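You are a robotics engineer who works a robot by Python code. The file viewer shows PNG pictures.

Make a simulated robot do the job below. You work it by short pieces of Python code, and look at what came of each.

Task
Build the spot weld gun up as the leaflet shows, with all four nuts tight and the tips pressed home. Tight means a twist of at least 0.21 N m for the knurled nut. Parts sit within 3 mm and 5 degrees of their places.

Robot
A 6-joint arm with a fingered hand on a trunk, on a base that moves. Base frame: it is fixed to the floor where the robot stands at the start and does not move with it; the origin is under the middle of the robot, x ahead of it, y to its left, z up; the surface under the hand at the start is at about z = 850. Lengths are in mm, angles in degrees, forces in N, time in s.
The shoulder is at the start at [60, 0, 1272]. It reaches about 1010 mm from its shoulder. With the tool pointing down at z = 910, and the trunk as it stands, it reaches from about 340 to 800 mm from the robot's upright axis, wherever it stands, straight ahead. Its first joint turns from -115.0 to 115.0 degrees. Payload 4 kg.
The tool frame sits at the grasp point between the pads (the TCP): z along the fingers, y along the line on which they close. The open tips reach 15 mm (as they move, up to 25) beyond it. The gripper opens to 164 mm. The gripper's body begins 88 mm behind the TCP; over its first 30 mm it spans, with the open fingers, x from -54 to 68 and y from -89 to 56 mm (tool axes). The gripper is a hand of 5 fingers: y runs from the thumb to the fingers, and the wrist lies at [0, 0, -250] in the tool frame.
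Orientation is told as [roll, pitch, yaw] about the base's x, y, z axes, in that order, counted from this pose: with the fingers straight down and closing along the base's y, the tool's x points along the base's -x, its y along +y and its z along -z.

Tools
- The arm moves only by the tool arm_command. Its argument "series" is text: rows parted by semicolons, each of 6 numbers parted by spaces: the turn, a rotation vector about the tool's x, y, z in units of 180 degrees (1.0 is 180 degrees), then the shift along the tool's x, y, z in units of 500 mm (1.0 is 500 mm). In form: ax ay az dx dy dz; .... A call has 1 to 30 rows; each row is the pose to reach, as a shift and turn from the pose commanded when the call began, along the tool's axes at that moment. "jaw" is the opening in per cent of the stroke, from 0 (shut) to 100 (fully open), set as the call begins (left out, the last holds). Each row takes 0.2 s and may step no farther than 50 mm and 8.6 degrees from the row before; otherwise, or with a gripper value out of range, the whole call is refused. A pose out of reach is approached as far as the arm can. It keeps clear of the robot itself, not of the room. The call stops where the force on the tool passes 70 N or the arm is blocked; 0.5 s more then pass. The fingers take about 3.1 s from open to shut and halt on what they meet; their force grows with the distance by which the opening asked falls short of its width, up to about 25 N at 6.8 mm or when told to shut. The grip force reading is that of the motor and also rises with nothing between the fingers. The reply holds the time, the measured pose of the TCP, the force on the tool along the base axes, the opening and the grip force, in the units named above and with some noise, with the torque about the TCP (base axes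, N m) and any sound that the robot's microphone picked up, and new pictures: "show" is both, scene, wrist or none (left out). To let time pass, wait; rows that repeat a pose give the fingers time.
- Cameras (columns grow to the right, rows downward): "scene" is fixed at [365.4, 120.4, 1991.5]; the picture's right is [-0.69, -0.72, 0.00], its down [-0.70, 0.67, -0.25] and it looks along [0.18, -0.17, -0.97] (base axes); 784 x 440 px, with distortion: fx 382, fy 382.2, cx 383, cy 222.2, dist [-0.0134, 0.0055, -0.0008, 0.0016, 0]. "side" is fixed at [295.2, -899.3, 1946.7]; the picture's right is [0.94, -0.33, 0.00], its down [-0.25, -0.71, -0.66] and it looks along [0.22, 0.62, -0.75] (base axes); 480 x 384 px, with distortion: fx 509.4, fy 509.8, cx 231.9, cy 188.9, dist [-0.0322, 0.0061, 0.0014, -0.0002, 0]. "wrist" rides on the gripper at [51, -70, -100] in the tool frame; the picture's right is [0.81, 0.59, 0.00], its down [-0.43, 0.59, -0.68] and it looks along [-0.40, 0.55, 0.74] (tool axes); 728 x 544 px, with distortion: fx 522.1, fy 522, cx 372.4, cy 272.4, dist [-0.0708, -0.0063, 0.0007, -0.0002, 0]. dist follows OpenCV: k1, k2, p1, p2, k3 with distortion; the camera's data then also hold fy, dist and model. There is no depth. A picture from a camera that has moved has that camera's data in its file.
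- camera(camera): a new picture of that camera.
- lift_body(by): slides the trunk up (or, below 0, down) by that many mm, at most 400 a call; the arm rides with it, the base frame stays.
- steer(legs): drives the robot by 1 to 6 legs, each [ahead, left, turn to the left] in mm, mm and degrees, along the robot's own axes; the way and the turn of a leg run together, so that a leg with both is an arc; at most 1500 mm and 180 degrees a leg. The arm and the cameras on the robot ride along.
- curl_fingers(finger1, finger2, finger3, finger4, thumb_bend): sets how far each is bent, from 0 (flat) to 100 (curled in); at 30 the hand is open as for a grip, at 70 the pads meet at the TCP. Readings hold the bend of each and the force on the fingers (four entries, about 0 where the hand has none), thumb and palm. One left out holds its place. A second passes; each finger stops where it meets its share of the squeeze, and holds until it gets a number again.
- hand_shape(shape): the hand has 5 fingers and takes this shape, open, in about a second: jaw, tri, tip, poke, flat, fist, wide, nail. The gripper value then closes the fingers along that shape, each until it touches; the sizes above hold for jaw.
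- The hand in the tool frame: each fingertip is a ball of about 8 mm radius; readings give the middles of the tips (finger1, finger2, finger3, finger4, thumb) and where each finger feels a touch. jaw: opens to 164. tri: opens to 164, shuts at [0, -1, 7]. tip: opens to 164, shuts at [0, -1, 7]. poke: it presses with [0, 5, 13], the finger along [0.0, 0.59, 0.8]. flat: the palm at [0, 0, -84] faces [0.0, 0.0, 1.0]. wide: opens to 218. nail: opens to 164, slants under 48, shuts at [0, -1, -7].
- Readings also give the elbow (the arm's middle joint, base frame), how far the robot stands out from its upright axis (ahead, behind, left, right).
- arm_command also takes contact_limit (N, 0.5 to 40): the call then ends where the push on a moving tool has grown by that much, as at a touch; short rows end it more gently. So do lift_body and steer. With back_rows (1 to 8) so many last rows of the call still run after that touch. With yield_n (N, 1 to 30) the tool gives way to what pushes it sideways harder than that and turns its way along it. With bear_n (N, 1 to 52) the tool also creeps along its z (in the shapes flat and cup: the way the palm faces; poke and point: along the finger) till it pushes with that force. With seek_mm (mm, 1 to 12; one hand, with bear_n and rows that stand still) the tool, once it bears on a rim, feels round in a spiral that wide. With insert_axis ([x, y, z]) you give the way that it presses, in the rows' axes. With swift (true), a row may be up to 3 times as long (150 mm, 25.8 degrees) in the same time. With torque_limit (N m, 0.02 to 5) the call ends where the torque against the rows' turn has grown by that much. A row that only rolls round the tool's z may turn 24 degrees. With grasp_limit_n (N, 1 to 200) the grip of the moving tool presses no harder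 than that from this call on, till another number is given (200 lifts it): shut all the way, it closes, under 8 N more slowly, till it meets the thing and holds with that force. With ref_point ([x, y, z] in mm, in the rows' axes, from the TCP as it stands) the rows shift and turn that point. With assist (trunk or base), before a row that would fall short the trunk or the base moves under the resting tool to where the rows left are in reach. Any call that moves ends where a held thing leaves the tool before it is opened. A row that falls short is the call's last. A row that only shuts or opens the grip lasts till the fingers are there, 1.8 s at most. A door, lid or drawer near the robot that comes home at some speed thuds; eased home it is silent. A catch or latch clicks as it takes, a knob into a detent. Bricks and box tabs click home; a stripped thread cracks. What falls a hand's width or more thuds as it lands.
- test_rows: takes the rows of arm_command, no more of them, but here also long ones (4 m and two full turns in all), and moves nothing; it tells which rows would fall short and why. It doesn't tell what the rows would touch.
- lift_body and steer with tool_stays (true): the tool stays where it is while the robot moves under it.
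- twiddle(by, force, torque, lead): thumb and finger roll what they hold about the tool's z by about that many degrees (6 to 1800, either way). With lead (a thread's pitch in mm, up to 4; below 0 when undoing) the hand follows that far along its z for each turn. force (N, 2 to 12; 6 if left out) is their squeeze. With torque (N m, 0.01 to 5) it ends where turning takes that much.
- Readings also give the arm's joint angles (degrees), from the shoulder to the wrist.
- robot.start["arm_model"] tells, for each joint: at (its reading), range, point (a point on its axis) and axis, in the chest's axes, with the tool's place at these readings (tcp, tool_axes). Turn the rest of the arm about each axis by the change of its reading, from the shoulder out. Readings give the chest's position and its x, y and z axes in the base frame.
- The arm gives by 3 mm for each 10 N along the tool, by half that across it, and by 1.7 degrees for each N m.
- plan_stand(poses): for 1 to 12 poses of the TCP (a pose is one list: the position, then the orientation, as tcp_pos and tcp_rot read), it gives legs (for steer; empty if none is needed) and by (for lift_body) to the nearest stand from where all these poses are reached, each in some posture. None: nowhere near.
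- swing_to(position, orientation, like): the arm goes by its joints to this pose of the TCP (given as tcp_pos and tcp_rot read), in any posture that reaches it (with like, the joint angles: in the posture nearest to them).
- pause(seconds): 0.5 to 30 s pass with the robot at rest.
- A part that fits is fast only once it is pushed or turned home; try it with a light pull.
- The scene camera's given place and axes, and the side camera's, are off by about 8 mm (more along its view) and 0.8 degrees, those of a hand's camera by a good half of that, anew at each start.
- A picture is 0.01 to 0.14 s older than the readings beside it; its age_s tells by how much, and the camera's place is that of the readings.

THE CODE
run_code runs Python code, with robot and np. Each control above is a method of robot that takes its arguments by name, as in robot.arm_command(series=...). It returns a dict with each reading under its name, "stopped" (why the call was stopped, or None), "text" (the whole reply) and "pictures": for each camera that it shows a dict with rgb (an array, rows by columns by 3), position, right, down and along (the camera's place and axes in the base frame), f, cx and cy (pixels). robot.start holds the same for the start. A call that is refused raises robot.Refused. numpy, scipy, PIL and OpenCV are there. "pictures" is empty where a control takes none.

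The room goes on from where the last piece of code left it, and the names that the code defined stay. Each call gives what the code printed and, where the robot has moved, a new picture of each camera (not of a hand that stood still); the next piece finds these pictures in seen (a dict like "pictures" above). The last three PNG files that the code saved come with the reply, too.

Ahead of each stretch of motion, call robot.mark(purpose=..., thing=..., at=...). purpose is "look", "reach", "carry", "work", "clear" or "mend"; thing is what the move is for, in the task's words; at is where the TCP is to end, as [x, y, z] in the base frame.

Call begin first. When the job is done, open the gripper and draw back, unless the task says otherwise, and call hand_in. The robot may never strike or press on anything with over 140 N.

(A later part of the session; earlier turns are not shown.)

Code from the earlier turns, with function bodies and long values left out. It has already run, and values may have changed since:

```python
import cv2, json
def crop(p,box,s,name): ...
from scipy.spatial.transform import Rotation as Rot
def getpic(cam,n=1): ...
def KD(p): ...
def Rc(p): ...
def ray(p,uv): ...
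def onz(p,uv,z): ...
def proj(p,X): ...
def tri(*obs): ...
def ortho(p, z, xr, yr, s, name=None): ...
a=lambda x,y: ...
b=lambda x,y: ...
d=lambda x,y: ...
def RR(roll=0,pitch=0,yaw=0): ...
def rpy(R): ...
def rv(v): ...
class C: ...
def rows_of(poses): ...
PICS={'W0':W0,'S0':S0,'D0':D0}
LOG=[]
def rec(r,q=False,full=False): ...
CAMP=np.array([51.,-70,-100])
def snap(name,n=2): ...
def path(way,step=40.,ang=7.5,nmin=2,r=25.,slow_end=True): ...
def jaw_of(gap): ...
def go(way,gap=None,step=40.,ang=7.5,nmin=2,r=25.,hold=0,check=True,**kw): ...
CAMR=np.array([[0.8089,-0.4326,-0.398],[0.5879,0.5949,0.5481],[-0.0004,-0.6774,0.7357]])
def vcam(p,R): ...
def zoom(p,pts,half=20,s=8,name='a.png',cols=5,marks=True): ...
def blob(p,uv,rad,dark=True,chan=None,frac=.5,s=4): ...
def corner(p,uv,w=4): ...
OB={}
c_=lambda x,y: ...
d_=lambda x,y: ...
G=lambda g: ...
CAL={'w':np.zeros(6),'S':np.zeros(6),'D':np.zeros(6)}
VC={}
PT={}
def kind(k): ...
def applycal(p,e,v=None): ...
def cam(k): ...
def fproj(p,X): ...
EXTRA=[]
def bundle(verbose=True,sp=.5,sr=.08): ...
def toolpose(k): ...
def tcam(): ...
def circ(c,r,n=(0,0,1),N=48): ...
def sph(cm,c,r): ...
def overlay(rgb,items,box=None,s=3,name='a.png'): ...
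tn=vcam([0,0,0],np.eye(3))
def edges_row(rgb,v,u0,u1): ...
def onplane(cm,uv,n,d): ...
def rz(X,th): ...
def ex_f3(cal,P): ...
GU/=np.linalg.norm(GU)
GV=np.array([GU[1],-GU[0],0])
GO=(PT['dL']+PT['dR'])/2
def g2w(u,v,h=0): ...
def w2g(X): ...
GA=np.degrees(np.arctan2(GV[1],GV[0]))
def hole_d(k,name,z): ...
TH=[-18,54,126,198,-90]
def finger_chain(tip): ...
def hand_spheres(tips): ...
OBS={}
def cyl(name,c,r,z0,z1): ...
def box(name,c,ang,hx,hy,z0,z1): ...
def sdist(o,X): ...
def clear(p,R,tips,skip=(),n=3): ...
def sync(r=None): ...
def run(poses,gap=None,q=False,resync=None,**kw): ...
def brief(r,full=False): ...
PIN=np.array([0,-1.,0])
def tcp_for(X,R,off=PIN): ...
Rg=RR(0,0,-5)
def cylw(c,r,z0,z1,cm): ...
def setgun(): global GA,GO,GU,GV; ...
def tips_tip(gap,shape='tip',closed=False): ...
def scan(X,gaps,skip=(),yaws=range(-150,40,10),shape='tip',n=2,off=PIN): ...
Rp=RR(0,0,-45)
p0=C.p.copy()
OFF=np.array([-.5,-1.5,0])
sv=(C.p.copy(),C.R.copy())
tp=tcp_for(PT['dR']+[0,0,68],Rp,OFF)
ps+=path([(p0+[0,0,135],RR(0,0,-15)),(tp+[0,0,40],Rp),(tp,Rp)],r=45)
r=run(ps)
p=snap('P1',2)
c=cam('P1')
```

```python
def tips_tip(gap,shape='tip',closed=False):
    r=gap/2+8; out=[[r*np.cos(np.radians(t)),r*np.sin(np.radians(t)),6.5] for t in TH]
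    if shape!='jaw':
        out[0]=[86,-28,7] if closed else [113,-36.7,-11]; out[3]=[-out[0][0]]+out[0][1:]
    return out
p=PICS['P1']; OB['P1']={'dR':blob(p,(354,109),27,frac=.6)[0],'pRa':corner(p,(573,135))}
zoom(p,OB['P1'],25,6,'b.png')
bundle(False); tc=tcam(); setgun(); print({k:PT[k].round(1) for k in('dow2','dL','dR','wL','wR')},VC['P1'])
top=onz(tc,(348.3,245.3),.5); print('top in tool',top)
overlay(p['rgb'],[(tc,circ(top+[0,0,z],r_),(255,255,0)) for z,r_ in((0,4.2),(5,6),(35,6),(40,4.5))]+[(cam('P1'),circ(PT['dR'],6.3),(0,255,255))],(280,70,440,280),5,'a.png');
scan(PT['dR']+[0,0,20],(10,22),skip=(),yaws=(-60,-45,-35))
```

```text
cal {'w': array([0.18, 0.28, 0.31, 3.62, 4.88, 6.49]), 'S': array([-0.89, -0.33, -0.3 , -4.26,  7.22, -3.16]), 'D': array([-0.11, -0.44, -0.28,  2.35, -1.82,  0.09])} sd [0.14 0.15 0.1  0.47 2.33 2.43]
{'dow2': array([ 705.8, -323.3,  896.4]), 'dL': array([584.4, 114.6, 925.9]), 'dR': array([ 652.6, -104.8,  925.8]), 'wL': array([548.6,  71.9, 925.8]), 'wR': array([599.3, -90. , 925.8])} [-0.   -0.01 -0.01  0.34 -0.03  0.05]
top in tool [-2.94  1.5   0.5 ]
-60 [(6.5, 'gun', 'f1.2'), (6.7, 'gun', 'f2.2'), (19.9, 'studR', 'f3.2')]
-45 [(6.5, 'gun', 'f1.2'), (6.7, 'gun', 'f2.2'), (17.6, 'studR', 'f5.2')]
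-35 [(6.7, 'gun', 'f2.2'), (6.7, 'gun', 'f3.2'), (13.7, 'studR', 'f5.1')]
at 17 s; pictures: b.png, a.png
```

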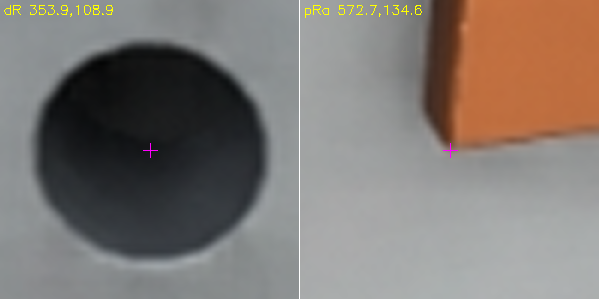

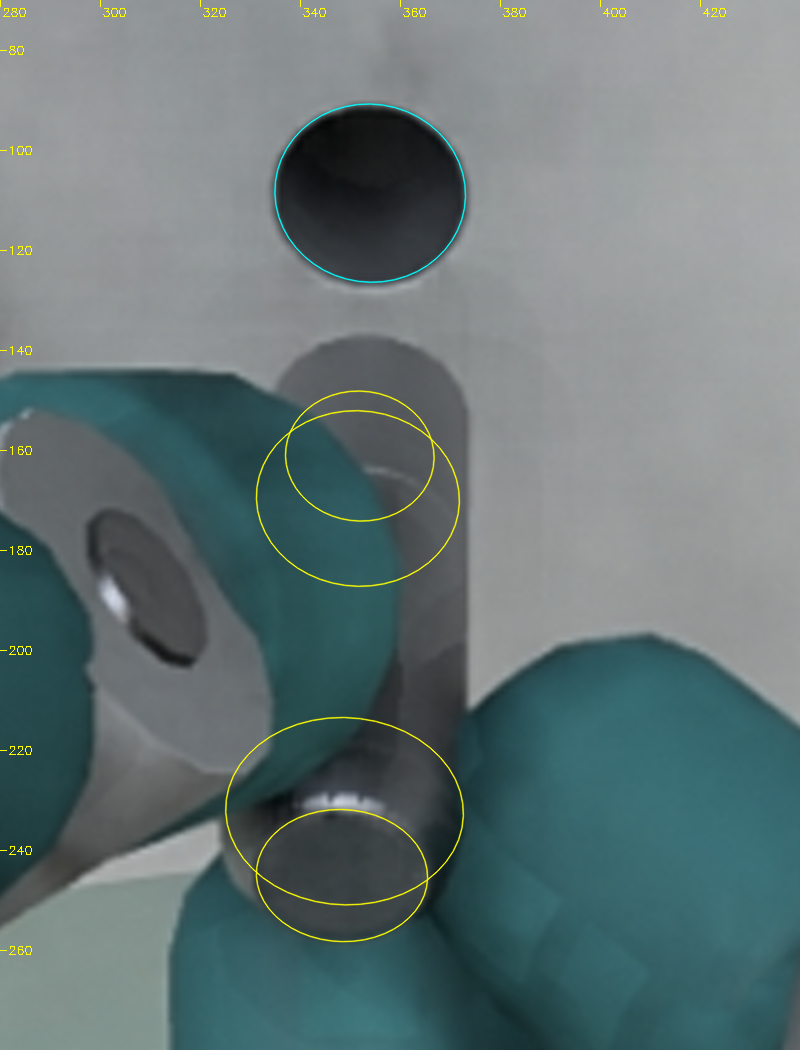

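```python
def ex_tip(cal,P):
    c=applycal(tn,cal['w']); out=[]
    for uv,f in(((357,269.5),(-14.3,19.7,6.1)),((355,251.3),(-10.7,15,6.2)),((360,400.8),(-53.2,73.6,7)),((415.6,250),(14.3,19.6,6.1)),((391,244),(10.8,14.9,6.1))):
        d=ray(c,uv); v=np.array(f)-c['position']; out.append((np.linalg.norm(v-d*(v@d))-8.2)/.5)
    return np.array(out)
print(ex_tip(CAL,None)*.5)
EXTRA.append(ex_tip); bundle(False); tc=tcam(); setgun(); print(tc['position'],ex_tip(CAL,None)*.5,{k:PT[k].round(1) for k in('dow1','dow2','dL','dR','wL','wR','g1')})
top=onz(tc,(348.3,245.3),896.2-PT['dow1'][2]); print('top in tool',top)
ax=np.array([-.4,-.9,0])
overlay(p['rgb'],[(tc,circ(ax+[0,0,z],r_),(255,255,0)) for z,r_ in((-1,4.2),(4,6),(34,6),(39,4.5))]+[(cam('P1'),circ(PT['dR'],6.3),(0,255,255))],(280,70,440,280),5,'a.png');
ROWS=[]
_arm=robot.arm_command
def run(poses,gap=None,q=False,resync=None,**kw):
    if gap is not None: kw['jaw']=jaw_of(gap)
    far=np.linalg.norm(np.array(poses[-1][0])-C.p)>25 or np.degrees(Rot.from_matrix(C.R.T@poses[-1][1]).magnitude())>10
    ser=rows_of(poses); prev=C.last; cp=(C.p.copy(),C.R.copy())
    r=robot.arm_command(series=ser,**kw); rec(r,q)
    ROWS.append(dict(ser=ser,kw=kw,start=cp,target=poses[-1],poses=poses,r=LOG[-1],prev={k:v for k,v in prev.items() if k!='pictures'}))
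    if not q: print('    miss',(np.array(r['tcp_pos'])-poses[-1][0]).round(1),np.degrees(Rot.from_matrix(RR(*r['tcp_rot'])@poses[-1][1].T).as_rotvec()).round(1))
    if resync or r['stopped'] or any(k in kw for k in('bear_n','yield_n','seek_mm')) or 'short' in r['text'] or (far and resync is None and np.linalg.norm(r['ft_force'])<3): sync(r)
    else: C.p,C.R=np.array(poses[-1][0],float),poses[-1][1]
    return r
tp=tcp_for(PT['dR']+[0,0,43],Rp,ax)
r=go([(tp,Rp)],step=12); snap('P2',1); print(r['fingertips'])
```

```text
[-2.04 -1.5  -2.06 -0.67  0.14]
cal {'w': array([0.22, 0.28, 0.28, 3.53, 3.22, 8.16]), 'S': array([-0.9 , -0.35, -0.32, -3.73,  7.67, -0.84]), 'D': array([-0.15, -0.45, -0.29,  2.49, -0.99,  1.16])} sd [0.12 0.15 0.1  0.44 0.46 0.9 ]
[ 49.22 -61.53 -96.18] [-0.3   0.17  0.08 -0.57  0.21] {'dow1': array([ 690.6, -275.6,  894.7]), 'dow2': array([ 705.9, -323.5,  893.8]), 'dL': array([584.3, 114.3, 923.4]), 'dR': array([ 652.5, -105. ,  923.4]), 'wL': array([548.4,  71.7, 923.4]), 'wR': array([599.2, -90.2, 923.4]), 'g1': array([823.7, 216. , 854.6])}
top in tool [-2.2   0.47  1.55]
t=17.5 pos [653.5, -104.3, 963.6] rot [-0.1, -0.2, -44.7] F [-0.1, 1.0, 0.1] T [-0.01, 0.0, 0.0] gap 8.4 gf 17.6 ff [0.0, 9.3, 11.8, 0.1, 17.6, 0.0]
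    touch : [None, [2.6, 4.1, 5.2], [-4.3, 4.1, 6.4], None, [-0.5, -7.2, 5.7]]
    miss [ 0.6 -0.2 -2.8] [-0.2 -0.1  0.3]
[[88.4, -29.0, 5.2], [6.5, 7.5, 5.8], [-7.8, 8.1, 6.7], [-88.0, -29.0, 5.0], [0.6, -10.9, 6.3]]
at 18 s; pictures: scene, wrist, side, a.png
```

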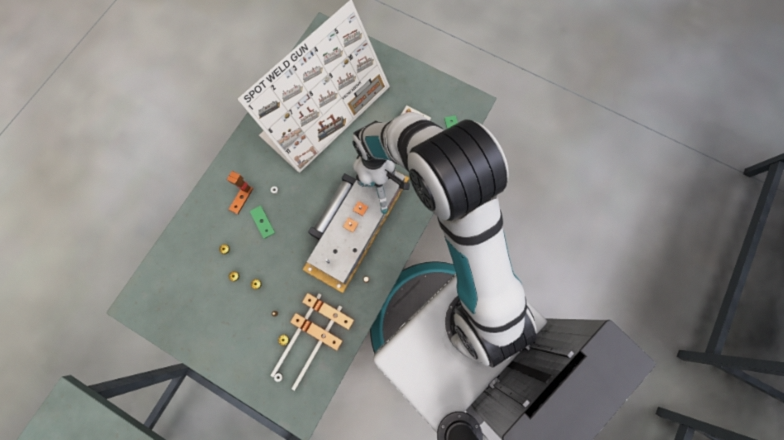

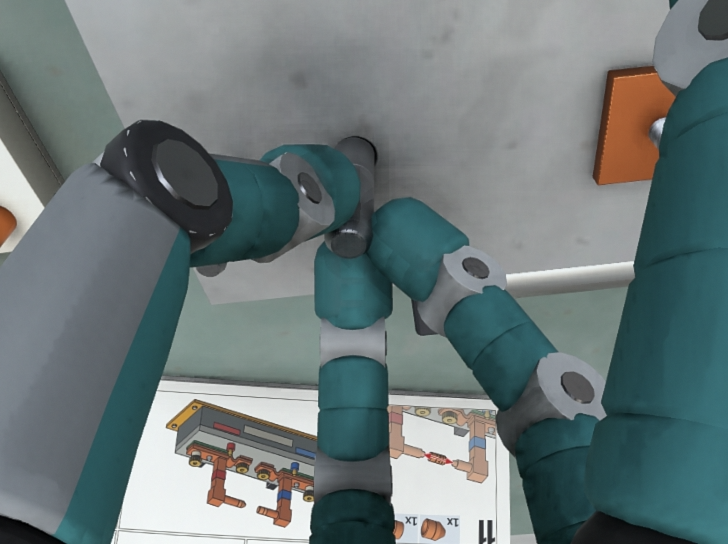

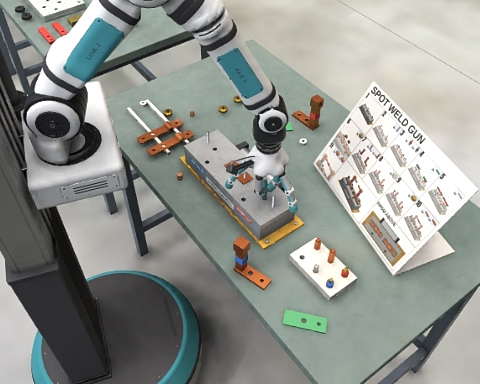

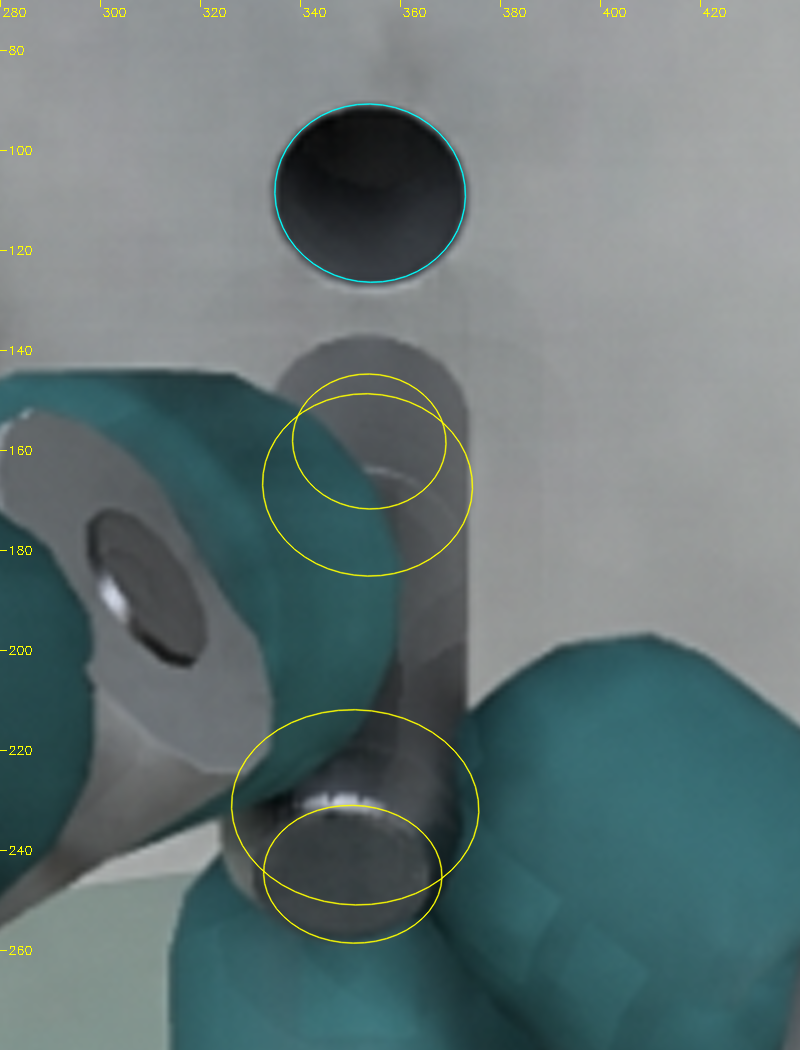

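```python
overlay(PICS['P2']['rgb'],[(cam('P2'),circ(PT['dR'],6.3),(0,255,255))],(300,110,420,270),6,'a.png');
robot.mark(purpose='work',thing='press the first steel dowel home',at=[653,-104,943])
tp=np.r_[tcp_for(PT['dR'],Rp,ax)[:2],940.]
r=go([(tp,Rp)],step=5,contact_limit=6); snap('P3',1); print(r['fingertips'])
```

```text
t=19.0 pos [653.5, -103.7, 953.9] rot [-0.1, -0.2, -44.7] F [0.9, 1.2, -3.6] T [0.04, -0.02, 0.01] gap 8.2 gf 25.1 ff [0.1, 12.3, 16.3, 0.0, 23.3, 0.0]
   STOPPED: stopped in row 5: the force on the tool changed by as much as was asked; the commanded pose now lies on the row's line, as far along as the tool got
    touch : [None, [3.2, 4.1, 5.8], [-4.2, 3.6, 6.4], None, [-1.0, -7.3, 5.8]]
    stopped in row 5 : the force on the tool changed by as much as was asked; the commanded pose now lies on the row's line, as far along as the tool got
    miss [ 0.6  0.4 13.9] [-0.2 -0.1  0.3]
[[89.3, -29.0, 5.3], [6.5, 7.5, 5.8], [-6.8, 8.0, 5.7], [-88.3, -29.6, 4.6], [0.6, -10.9, 6.3]]
at 19 s; pictures: scene, wrist, side, a.png
```

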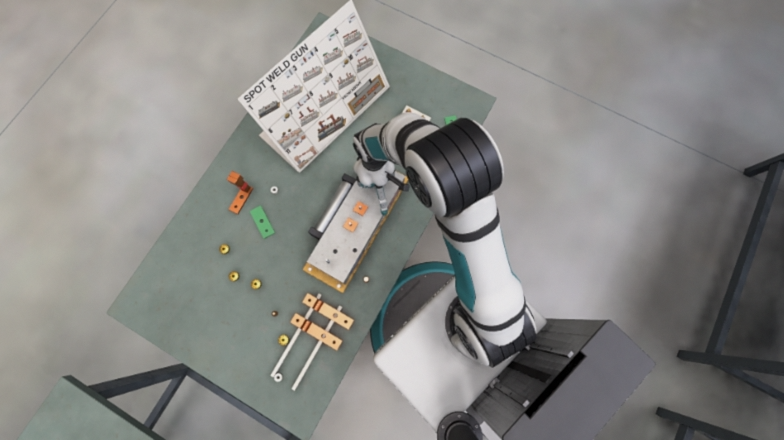

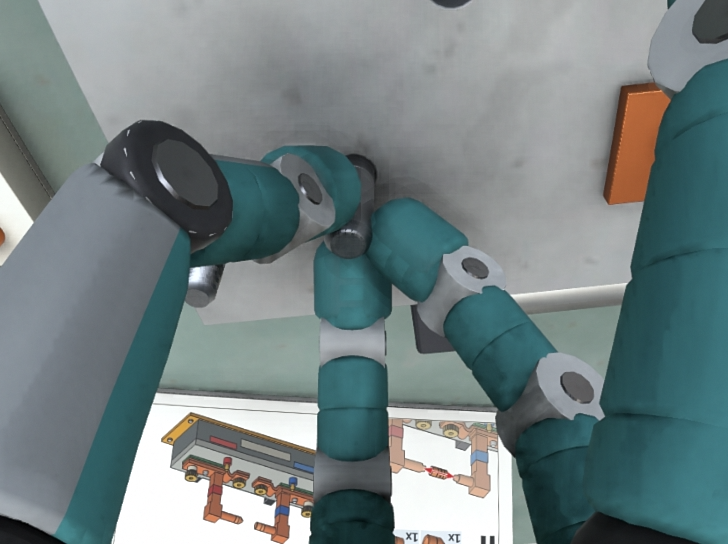

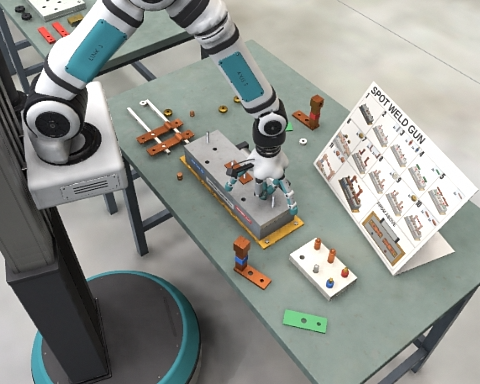

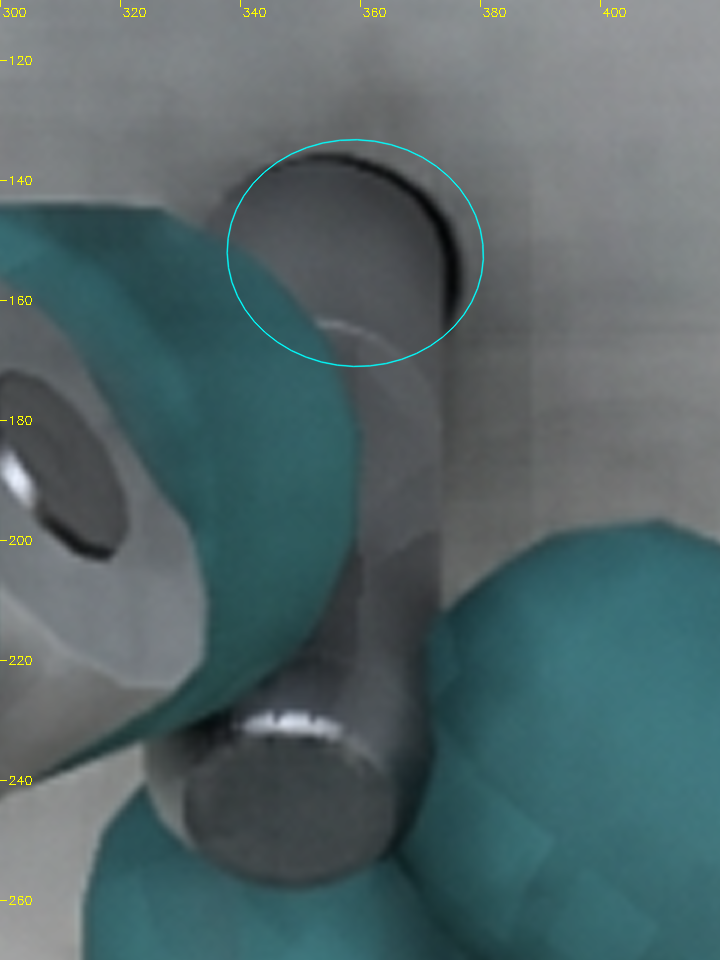

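```python
def track(k0,k1,pts,z,size=14,search=10):
    """refine where world points (on planes z) seen in k0 lie in k1 by matching ortho patches"""
    out=[]
    for uv in pts:
        X=onz(cam(k0),uv,z); s=5
        A_=ortho(cam(k0),z,(X[0]-size,X[0]+size),(X[1]-size,X[1]+size),s); B_=ortho(cam(k1),z,(X[0]-size-4,X[0]+size+4),(X[1]-size-4,X[1]+size+4),s)
        m=cv2.matchTemplate(B_,A_,cv2.TM_CCOEFF_NORMED); _,mx,_,l=cv2.minMaxLoc(m)
        out.append((round(-(l[1]/s-4),1),round(-(l[0]/s-4),1),round(mx,2)))
    return out
for k in('P1','P2','P3'):
    p=PICS[k]; print(k,p['r']['tcp_pos'],p['r']['tcp_rot'],toolpose(k)[0],p['r']['joint angles'],p['r']['chest position'])
pp={'P1':{'a':(572.7,134.6),'b':(580,28),'l':(494,375)},'P2':{'a':(596,184),'b':(612,70),'l':(498,408)},'P3':{'a':(607,204),'b':(625,86)}}
for k in pp:
    q={n:corner(PICS[k],uv,5) for n,uv in pp[k].items()}; zoom(PICS[k],q,18,6,k+'.png')
    print(k,[w2g(onz(cam(k),q[n],PT['pRa'][2])).round(1) for n in'ab'])
```

```text
P1 [655.5, -102.8, 991.2] [-0.2, -0.2, -45.4] [ 655.19 -102.96  990.2 ] [13.0, 28.9, 0.0, 118.8, -0.3, 32.0, -57.5] [152.7, 0.6, 1271.9]
P2 [653.5, -104.3, 963.6] [-0.1, -0.2, -44.7] [ 653.8  -105.34  964.4 ] [13.2, 32.3, 0.0, 118.6, -0.4, 29.0, -58.2] [152.8, 0.5, 1271.9]
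P3 [653.5, -103.7, 953.9] [-0.1, -0.2, -44.7] [ 652.74 -102.87  953.97] [13.2, 33.7, 0.0, 118.4, -0.3, 27.8, -58.2] [152.9, 0.7, 1271.8]
P1 [array([-43.5,  17.1,   5.2]), array([-45.3, -18.3,   5.2])]
P2 [array([-44.7,  17.7,   5.2]), array([-47. , -18.3,   5.2])]
P3 [array([-42.3,  17.1,   5.2]), array([-44.7, -19. ,   5.2])]
at 19 s; pictures: P1.png, P2.png, P3.png
```

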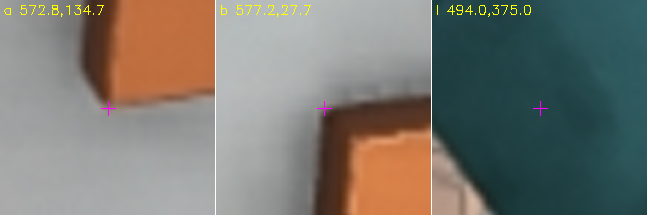

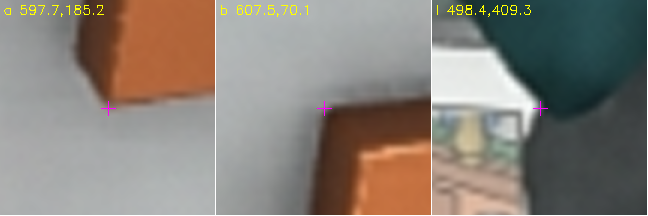

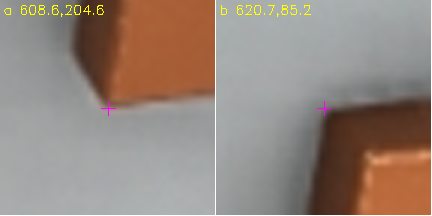

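```python
def usetcp(p):
    if 'given' not in p: p['given']={k:np.array(p[k]) for k in('position','right','down','along')}
    R=RR(*p['r']['tcp_rot']); M=R@CAMR; p.update(position=np.array(p['r']['tcp_pos'])+R@CAMP,right=M[:,0],down=M[:,1],along=M[:,2])
U_,_,V_=np.linalg.svd(CAMR); CAMR=U_@V_; tn=vcam([0,0,0],np.eye(3))
for k,p in PICS.items():
    if kind(k)=='w':
        usetcp(p); g=p['given']; Mg=np.array([g['right'],g['down'],g['along']]).T; print(k,(g['position']-p['position']).round(1),np.degrees(Rot.from_matrix(Mg@Rc(p).T).as_rotvec()).round(2))
def snap(name,n=2):
    p=getpic('wrist',n); p['r']={k:v for k,v in C.last.items() if k!='pictures'}; p['cmd']=(C.p.copy(),C.R.copy()); usetcp(p); PICS[name]=p; return p
OB['P2']={'pRa':np.array([597.7,185.2])}; OB['P3']={'pRa':np.array([608.6,204.6])}
VC.clear(); bundle(True,sp=.4,sr=.07); tc=tcam(); setgun(); print(tc['position'])
r=run([(C.p,C.R)]*8,bear_n=18); snap('P4',1); print(r['text'])
```

```text
W0 [ 0.2 -1.1 -0.9] [ 0.  0. -0.]
W1 [ 0.6 -0.4 -0.8] [-0.06 -0.11 -0.  ]
W1b [ 0.7 -0.4 -0.8] [-0.06 -0.07  0.  ]
L1 [-0.8 -1.2 -2. ] [ 0.1  -0.13  0.06]
T1 [-0.1 -0.1  0. ] [0.07 0.05 0.05]
T2 [-0.   1.3  0.2] [-0.13 -0.04  0.  ]
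T3 [-0.  -0.2 -0.3] [-0.1   0.01 -0.06]
P1 [-1.  -0.3 -1.3] [ 0.02 -0.14  0.09]
P2 [ 0.1 -1.   0.7] [-0.   -0.1  -0.03]
P3 [-0.8  0.8  0.1] [ 0.02 -0.01 -0.01]
cal {'w': array([0.2 , 0.24, 0.3 , 3.67, 3.11, 7.53]), 'S': array([-0.92, -0.38, -0.27, -2.97,  7.66, -5.85]), 'D': array([-0.17, -0.38, -0.27,  0.6 , -1.73, -5.15])} sd [0.11 0.14 0.08 0.41 0.43 0.73]
W0 rms 0.10 [-0.    0.    0.03 -0.08  0.1  -0.13] {}
W1b rms 0.08 [-0.01  0.04  0.   -0.13 -0.16 -0.07] {}
L1 rms 0.09 [-0.   -0.01 -0.04  0.08 -0.16 -0.05] {}
T1 rms 0.09 [ 0.01 -0.   -0.03 -0.11 -0.14  0.03] {}
S1 rms 0.11 None {}
D1 rms 0.19 None {}
D0 rms 0.12 None {}
S0 rms 0.20 None {}
T2 rms 0.06 [-0.   -0.    0.01  0.22  0.18  0.14] {}
P1 rms 0.12 [-0.01  0.    0.01 -0.11 -0.19 -0.21] {}
P2 rms 0.15 [ 0.02 -0.   -0.    0.09  0.41  0.29] {}
P3 rms 0.02 [-0.   -0.   -0.    0.05 -0.03  0.01] {}
dL [584.1 115.3 923.7] [0.7 0.8 0.9]
wL [548.1  72.6 923.7] [0.6 0.7 0.9]
g1 [824.9 217.5 854.2] [1.3 1.1 1.2]
g2 [790.6 225.5 854.2] [1.2 1.1 1.2]
wash [872.8 124.2 861.1] [1.3 1.  1.2]
pLa [631.   22.  928.8] [0.6 0.6 0.9]
pLb [621.6  52.3 928.8] [0.6 0.7 0.9]
pRb [638.3  -1.4 928.8] [0.6 0.5 0.9]
pRa [647.7 -31.5 928.8] [0.6 0.4 0.9]
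lBL [863.7  30.2 854.8] [1.  0.8 1.1]
lBR [ 891.  -390.7  853.6] [1.2 0.9 1.6]
lTR [1041.5 -381.5 1114.8] [1.5 1.  1. ]
dow1 [ 690.7 -276.2  894.4] [0.5 0.6 1.2]
trayFL [ 664.3 -258.   869.5] [0.5 0.7 1.4]
b1 [ 628.4 -195.5  862.9] [0.5 1.3 1.7]
b2 [ 723.2 -165.9  862.9] [0.8 1.4 1.8]
yFR [ 613.3 -212.   857.3] [0.6 0.8 1.4]
sR [ 663.4 -137.3  966.4] [0.5 2.  1.4]
shL [ 753.5 -309.3  919. ] [1.  0.6 1.7]
dR [ 652.5 -105.1  923.7] [0.6 0.4 0.9]
wR [598.9 -90.1 923.7] [0.9 1.  0.9]
gR1 [ 629.5 -429.9  854.2] [1.  1.  1.2]
gR2 [ 659.  -449.1  854.2] [1.  1.  1.2]
dow2 [ 705.9 -324.4  893.6] [1.  0.5 1.8]
shS [ 738.8 -261.3  906.7] [1.  0.7 1.2]
[ 49.63 -61.86 -96.57]
t=20.9 pos [654.6, -104.2, 947.8] rot [0.0, -0.6, -44.8] F [-1.5, -0.1, 15.8] T [-0.02, 0.01, -0.03] gap 9.6 gf 24.9 ff [0.1, 14.8, 18.4, 0.0, 28.8, 0.0]
    mean force : [-0.93, 0.82, 12.28]
    touch : [None, [3.0, 3.4, 5.9], [-4.1, 3.1, 6.1], None, [-0.8, -7.6, 4.5]]
    heard : snap
    miss [ 1.1 -0.5 -7.2] [-0.2 -0.4 -0.1]
t: 20.9
tcp_pos: [654.6, -104.2, 947.8]
tcp_rot: [0.0, -0.6, -44.8]
ft_force: [-1.5, -0.1, 15.8]
mean force: [-0.93, 0.82, 12.28]
torque: [-0.02, 0.01, -0.03]
finger_gap: 9.6
gripper_force: 24.9
shape: tip
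bend: [27.0, 70.0, 69.0, 27.0, 67.0]
finger forces: [0.1, 14.8, 18.4, 0.0, 28.8, 0.0]
fingertips: [[89.3, -29.0, 5.3], [5.8, 8.5, 5.1], [-6.8, 8.0, 5.7], [-88.3, -29.6, 4.6], [0.1, -10.4, 4.6]]
touch: [-, [3.0, 3.4, 5.9], [-4.1, 3.1, 6.1], -, [-0.8, -7.6, 4.5]]
joint angles: [13.2, 34.8, 0.0, 117.9, -0.4, 26.8, -58.0]
elbow: [435.1, -52.2, 1540.0]
joints allow a turn about the tool's z of: [230.0, -110.0]
trunk travel left (down, up): [-800.0, 190.0]
robot x, y, heading: [149.7, -1.8, 0.2]
stands out: [561.0, 331.0, 308.0, 308.0]
chest position: [151.9, 0.8, 1272.3]
chest axes: [[1.0, 0.0, -0.0002], [0.0, 1.0, -0.0007], [0.0002, 0.0007, 1.0]]
heard: snap
at 21 s; pictures: scene, wrist, side
```

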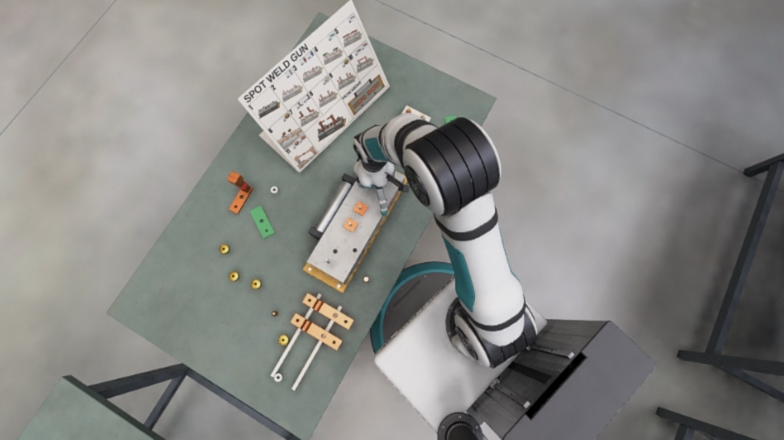

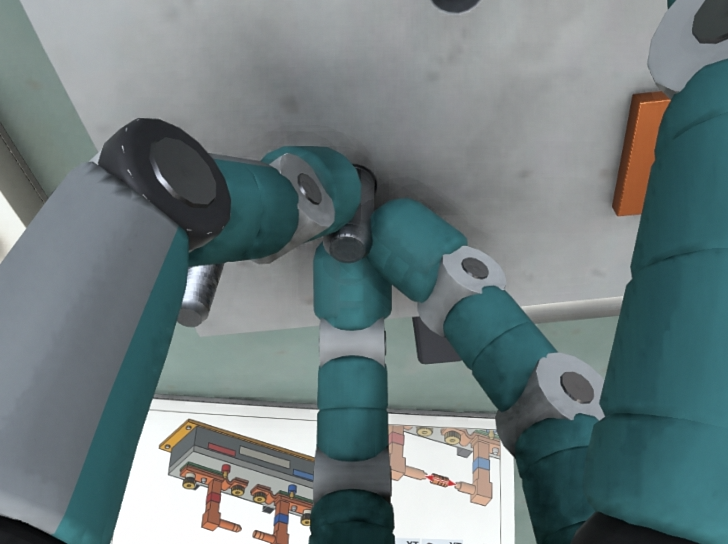

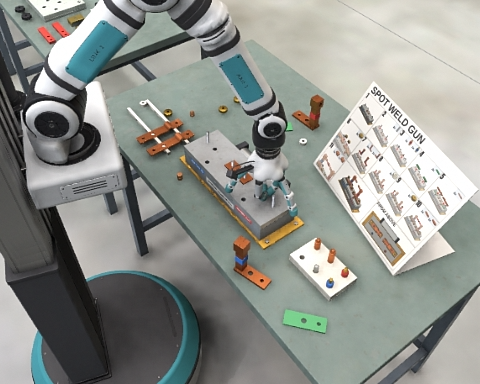

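```python
ZT=850.2
zh=C.last['tcp_pos'][2]
tp=np.r_[C.p[:2],zh+2.6]
r=run([((C.p+tp)/2,C.R),(tp,C.R),(tp,C.R)],resync=False); p=snap('P5',1)
print(onz(cam('P5'),(348,246),948.5), r['fingertips'])
overlay(p['rgb'],[(cam('P5'),circ(PT['dR'],6.3),(0,255,255)),(cam('P5'),circ(PT['dR']+[0,0,24],4.2),(0,255,255))],(300,130,420,280),6,'a.png');
```

```text
t=21.5 pos [654.6, -103.1, 948.5] rot [-0.2, -0.2, -44.8] F [-2.0, 1.0, 3.0] T [0.02, 0.01, -0.03] gap 9.5 gf 25.0 ff [0.0, 13.6, 17.4, 0.1, 26.0, 0.1]
    touch : [None, [3.1, 3.6, 5.8], [-4.8, 4.0, 6.2], None, [-0.7, -6.8, 4.6]]
    miss [-0.   1.1 -1.9] [ 0.1  0.4 -0. ]
[ 655.29 -104.49  948.5 ] [[89.3, -29.0, 5.3], [5.8, 7.5, 6.8], [-6.8, 8.0, 5.7], [-88.3, -29.6, 4.6], [0.1, -10.4, 4.6]]
at 22 s; pictures: scene, wrist, side, a.png
```

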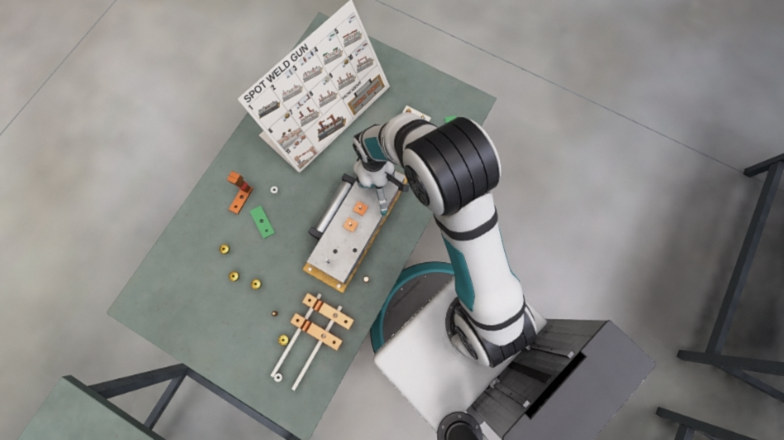

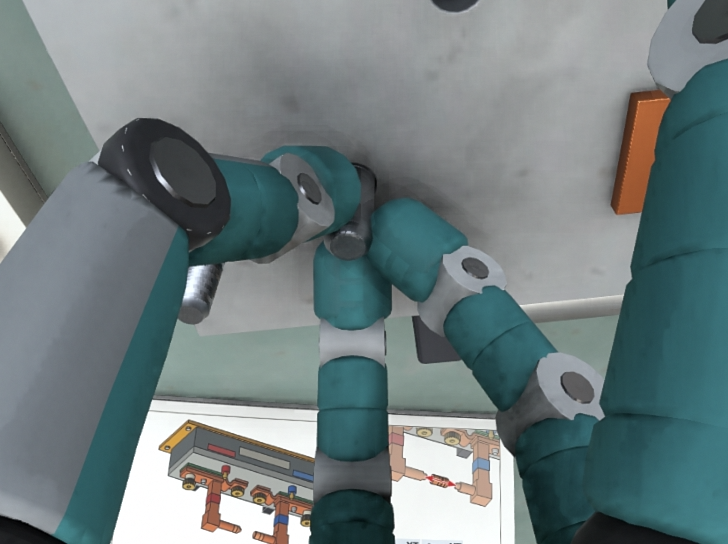

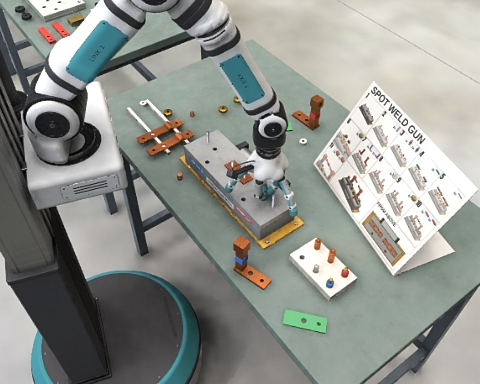

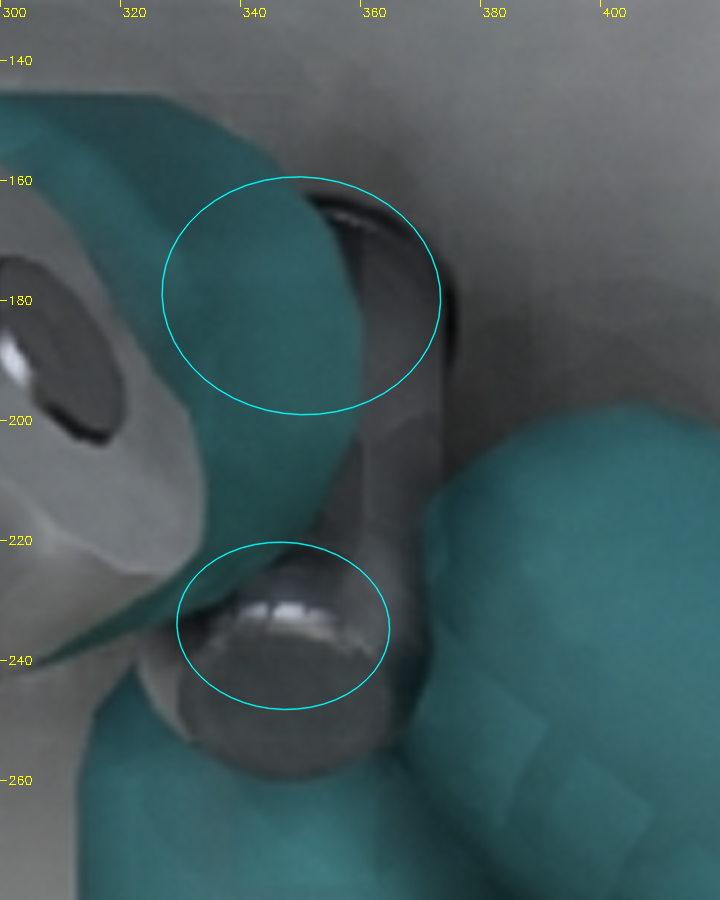

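```python
tp=C.p+[0,0,2.6]
r=run([(tp,C.R),(tp,C.R)],resync=False)
```

```text
t=22.4 pos [654.4, -103.7, 949.5] rot [-0.2, -0.2, -44.8] F [-0.5, 2.2, -3.3] T [-0.01, 0.01, -0.03] gap 9.1 gf 24.9 ff [0.1, 12.2, 15.7, 0.0, 23.2, 0.0]
    touch : [None, [3.8, 4.8, 6.0], [-3.6, 3.6, 6.4], None, [-1.4, -7.1, 4.5]]
    miss [-0.2  0.5 -3.5] [ 0.1  0.4 -0. ]
at 22 s; pictures: scene, wrist, side
```

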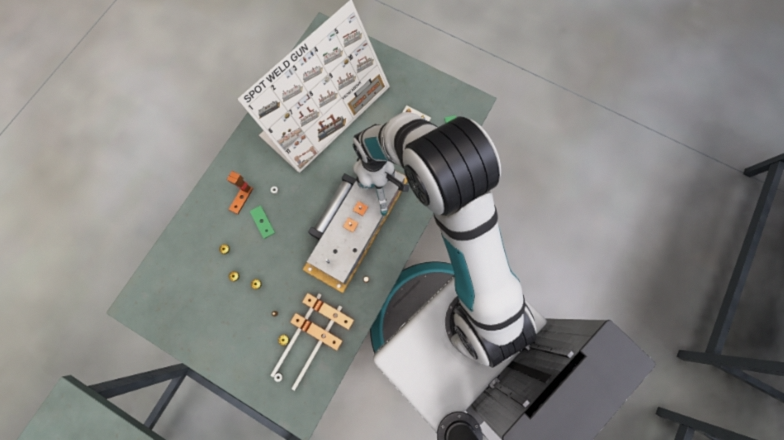

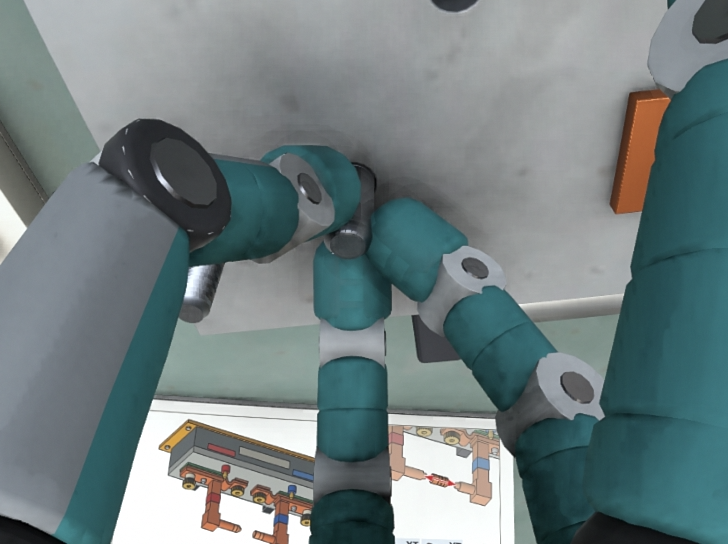

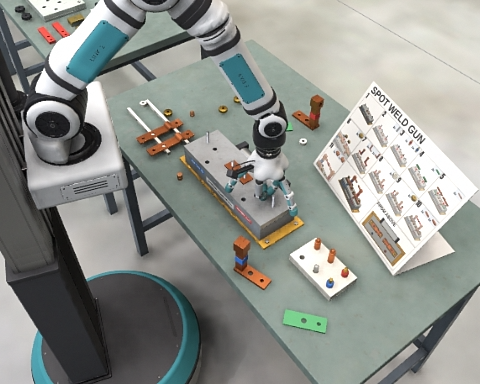

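```python
OBS.pop('dow1'); cyl('dowR',PT['dR'],6,GO[2],GO[2]+26)
for k,r_ in(('dow2',6),('shS',8),('shL',8),('blue',9),('red',9)): cyl(k,PT[k],r_,869,PT[k][2])
box('table',[720,30],GA,330,620,800,ZT); box('gun',g2w(0,-5),GA,60,180,ZT,GO[2]); box('tray',(PT['trayFL']+PT['trayBR'])/2,GA,45,75,ZT,870)
scan(PT['dow2']+[0,0,-1],(10,22),skip=('dow2','tray'),yaws=range(-130,50,10))
```

```text
-130 [(-6.3, 'shS', 'f1.1'), (-5.0, 'blue', 'f3.1'), (0.3, 'shL', 'f2.1')]
-120 [(-6.8, 'shL', 'f2.1'), (-4.3, 'blue', 'f3.1'), (-3.0, 'shL', 'f2.1')]
-110 [(-10.2, 'shL', 'f2.1'), (-5.9, 'shL', 'f2.1'), (-0.7, 'blue', 'f3.1')]
-100 [(-9.6, 'shL', 'f2.1'), (-4.9, 'shL', 'f2.1'), (4.5, 'blue', 'f3.1')]
-90 [(-3.3, 'shL', 'f2.1'), (-0.7, 'shL', 'f2.1'), (10.3, 'blue', 'f3.1')]
-80 [(4.1, 'shL', 'f2.1'), (5.1, 'shL', 'f2.1'), (13.6, 'red', 'f3.1')]
-70 [(8.1, 'shL', 'f3.1'), (8.5, 'shL', 'f3.1'), (13.7, 'shS', 'f2.1')]
-60 [(0.6, 'shL', 'f3.1'), (2.3, 'shL', 'f3.1'), (13.1, 'shS', 'f2.1')]
-50 [(-6.5, 'shL', 'f3.1'), (-2.9, 'shL', 'f3.1'), (13.3, 'blue', 'f4.1')]
-40 [(-10.2, 'shL', 'f3.1'), (-5.8, 'shL', 'f3.1'), (16.4, 'blue', 'f4.1')]
-30 [(-9.7, 'shL', 'f3.1'), (-4.9, 'shL', 'f3.1'), (11.1, 'red', 'f4.1')]
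-20 [(-3.6, 'shL', 'f3.1'), (-0.8, 'shL', 'f3.1'), (0.5, 'red', 'f4.1')]
-10 [(-5.5, 'red', 'f4.2'), (3.7, 'shL', 'f3.1'), (5.0, 'shL', 'f3.1')]
0 [(-1.1, 'red', 'f4.1'), (1.0, 'blue', 'f5.1'), (4.9, 'blue', 'f5.1')]
10 [(-2.4, 'blue', 'f5.1'), (2.6, 'blue', 'f5.1'), (8.8, 'red', 'f4.1')]
20 [(-3.3, 'blue', 'f5.1'), (2.0, 'blue', 'f5.1'), (10.4, 'shL', 'f4.1')]
30 [(-1.3, 'blue', 'f5.1'), (3.3, 'blue', 'f5.1'), (6.4, 'shL', 'f4.1')]
40 [(2.7, 'blue', 'f5.1'), (6.2, 'blue', 'f5.1'), (6.4, 'shL', 'f4.1')]
at 22 s; pictures: none, as the robot has not moved
```

```python
def pathclear(ps,tips,skip=(),held=None,start=0):
    worst=[]; prev=(C.p,C.R)
    for i,(p,R) in enumerate(ps):
        for t in(.33,.66,1):
            pp=prev[0]+(p-prev[0])*t; Rr=prev[1]@Rot.from_rotvec(Rot.from_matrix(prev[1].T@R).as_rotvec()*t).as_matrix()
            if i<start: continue
            worst+=[w+(i,) for w in clear(pp,Rr,tips,skip,2)]
            if held is not None:
                X=pp+held[:,:3]@Rr.T
                worst+=[(round(float((sdist(o,X)-held[:,3]).min()),1),k,'held',i) for k,o in OBS.items() if k not in skip]
        prev=(p,R)
    best={}
    for w in sorted(worst): best.setdefault(w[1],w)
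    return list(best.values())[:4]
def plan(pre,way,**kw):
    """pre: explicit first rows, then a flowing path"""
    sv=(C.p.copy(),C.R.copy())
    if pre: C.p,C.R=np.array(pre[-1][0],float),pre[-1][1]
    try: ps=list(pre)+path(way,**kw)
    finally: C.p,C.R=sv
    return ps
def reach_ok(ps):
    sub=ps if len(ps)<=30 else ps[::-2][::-1]
    t=robot.test_rows(series=rows_of(sub))['text']
    if not t.startswith('every'): raise Exception(t)
def do(ps,gap=None,**kw):
    reach_ok(ps)
    while len(ps)>30:
        res=run(ps[:30],gap,resync=False,**kw); ps=ps[30:]
        if res['stopped']: return res
    return run(ps,gap,**kw)
robot.mark(purpose='clear',thing='first steel dowel',at=[654,-104,1000])
r=run([(C.p,C.R)],gap=22); sync(); print(r['fingertips'])
Rg=RR(0,0,-73); tp=tcp_for(np.r_[PT['dow2'][:2],925],Rg)
ps=plan([],[(C.p+[0,0,62],C.R),(tp+[0,0,80],Rg),(tp,Rg)],r=35)
print(pathclear(ps,tips_tip(22),skip=('dowR',)))
robot.mark(purpose='reach',thing='second steel dowel',at=[705,-324,892])
r=do(ps); p=snap('T4',2); c=cam('T4'); print(r['fingertips'])
overlay(p['rgb'],cylw(PT['dow2'],4.2,870,PT['dow2'][2],c),(280,90,440,260),6,'a.png');
```

```text
t=23.9 pos [654.5, -104.5, 949.0] rot [-0.2, -0.2, -44.8] F [0.1, -0.7, 0.2] T [-0.01, -0.01, -0.03] gap 22.3 gf 0.1 ff [0.1, 0.1, 0.1, 0.0, 0.0, 0.0]
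    mean force : [-0.5, 0.44, -1.09]
    miss [-0.1 -0.3 -4. ] [ 0.1  0.4 -0. ]
[[111.0, -36.4, -8.2], [11.1, 15.0, 6.3], [-10.7, 15.8, 7.1], [-110.9, -36.3, -9.3], [-0.2, -19.4, 6.6]]
[(14.9, 'shL', 'f2.2', 10), (16.0, 'studR', 'f5.2', 1), (16.2, 'gun', 'f2.2', 0), (19.1, 'dow2', 'f5.2', 10)]
t=27.2 pos [704.6, -323.9, 925.0] rot [0.3, 0.2, -72.8] F [-0.4, -0.9, 0.3] T [-0.01, 0.0, -0.01] gap 22.4 gf 0.1 ff [0.0, 0.0, 0.0, 0.0, 0.1, 0.0]
    miss [-2.2  0.3  0. ] [ 0.3 -0.2  0.2]
[[112.4, -37.1, -10.8], [11.1, 15.0, 6.3], [-10.7, 15.8, 7.1], [-112.6, -35.6, -11.0], [-0.2, -19.4, 6.6]]
at 27 s; pictures: scene, wrist, side, a.png
```

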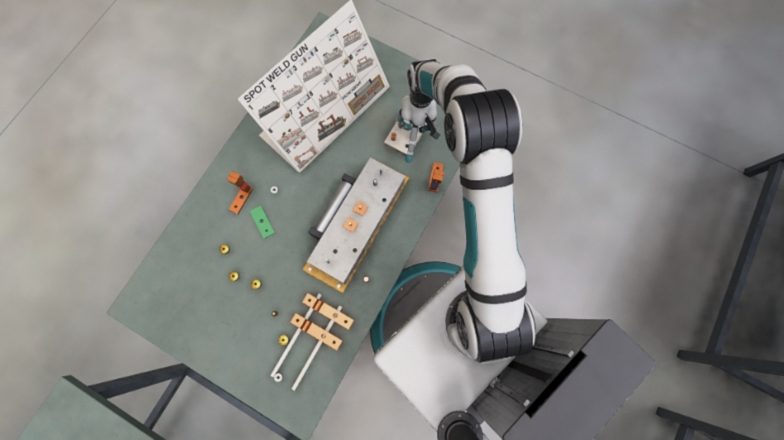

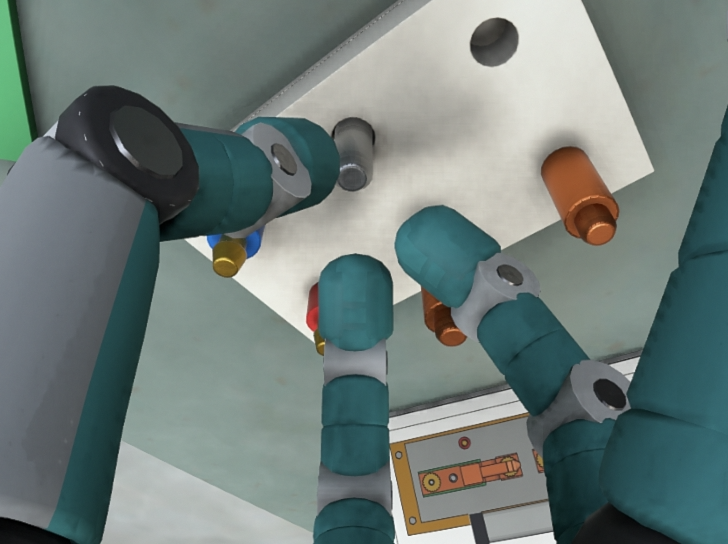

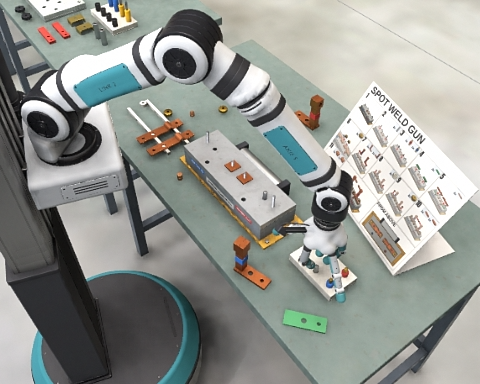

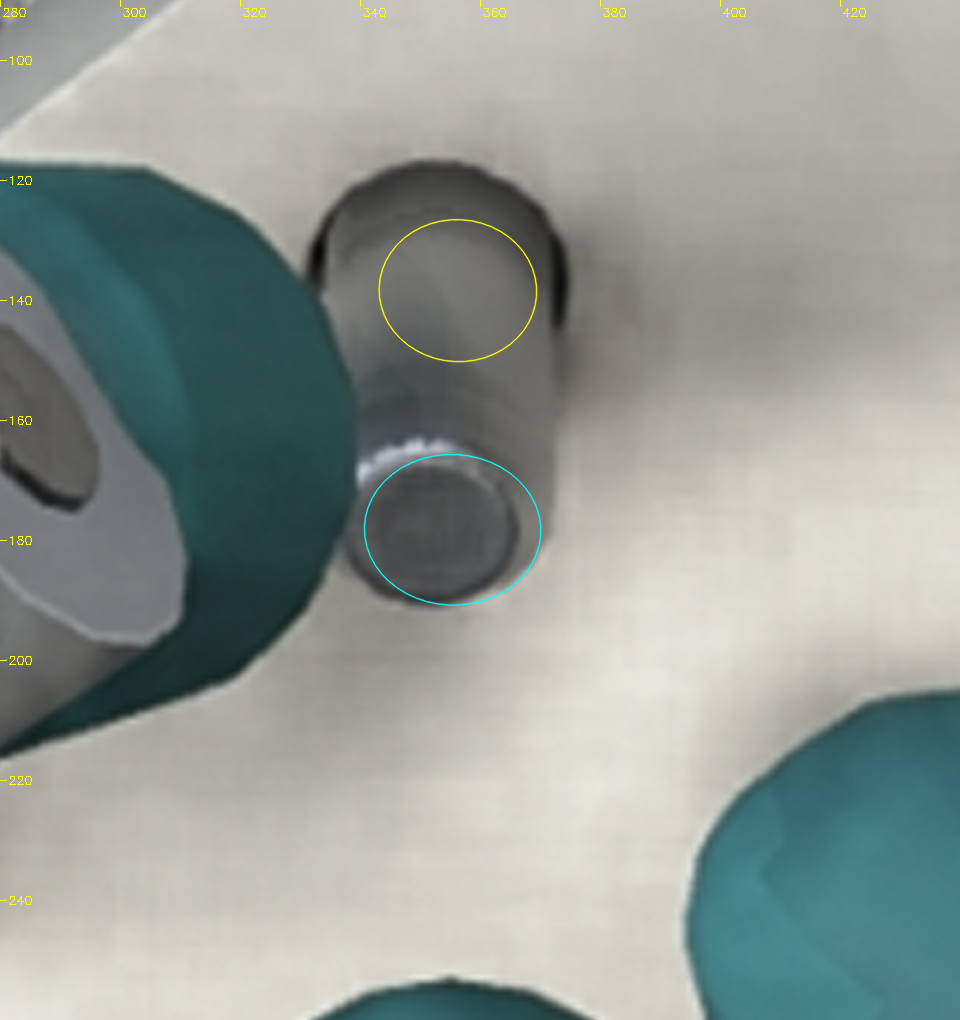

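```python
p=PICS['T4']; OB['T4']={'dow2':np.array([352.,178.5]),'shS':np.array([600.5,233.5]),'blue':np.array([226.,266.]),'trayBL':corner(p,(653,170)),'th1':blob(p,(494,42),32,frac=.4)[0]}
OB['S0'].update(blue=np.array([422.3,115.8]),red=np.array([408.3,109.2])); OB['D0'].update(blue=np.array([330.9,278.3]),red=np.array([346.,267.6]))
zoom(p,OB['T4'],30,5,'a.png')
bundle(False,sp=.45,sr=.07); tc=tcam(); setgun(); print(VC['T4'],{k:PT[k].round(1) for k in('dow2','shS','shL','blue','red','dL','dR')})
def usevc(k):
    # carry the picture's pose correction over to the tracked pose
    C.p=np.array(PICS[k]['r']['tcp_pos'])+VC[k][3:]
usevc('T4')
tp=tcp_for(np.r_[PT['dow2'][:2],PT['dow2'][2]-1],Rg,[-.4,-.9,0])
r=go([(tp,Rg)],step=15,contact_limit=5)
if not r['stopped']:
    r=run([(C.p,C.R)],gap=0); snap('T5',1)
```

```text
cal {'w': array([0.21, 0.21, 0.32, 3.79, 3.11, 7.33]), 'S': array([-0.95, -0.38, -0.22, -2.79,  7.28, -6.68]), 'D': array([-0.15, -0.33, -0.21, -1.01, -1.3 , -5.62])} sd [0.11 0.14 0.08 0.39 0.41 0.61]
[ 0.   -0.01  0.    0.29  0.22  0.1 ] {'dow2': array([ 705. , -324.7,  895. ]), 'shS': array([ 738.6, -261.4,  906.7]), 'shL': array([ 753.1, -309.5,  919.3]), 'blue': array([ 719.8, -372.6,  898.9]), 'red': array([ 768.8, -356.5,  899.4]), 'dL': array([584. , 115.3, 923.8]), 'dR': array([ 652.3, -105.1,  923.8])}
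t=28.8 pos [706.4, -323.2, 894.8] rot [-0.2, 0.0, -73.3] F [0.4, -0.8, -0.5] T [0.01, -0.04, 0.02] gap 22.4 gf 0.0 ff [0.0, 0.0, 0.0, 0.0, 0.0, 0.0]
    miss [0.7 0.9 0.8] [-0.1  0.2 -0.3]
t=30.3 pos [705.9, -323.8, 894.2] rot [-0.2, 0.0, -73.3] F [-0.4, 0.0, -0.5] T [0.01, -0.01, 0.02] gap 7.3 gf 17.8 ff [0.0, 14.1, 14.7, 0.0, 23.4, 0.0]
    mean force : [-0.09, 0.16, 0.3]
    touch : [None, [3.7, 4.4, 6.0], [-4.0, 3.9, 6.3], None, [-0.1, -6.1, 5.7]]
    miss [-0.5 -0.6 -0.6] [0. 0. 0.]
at 30 s; pictures: scene, wrist, side, a.png
```

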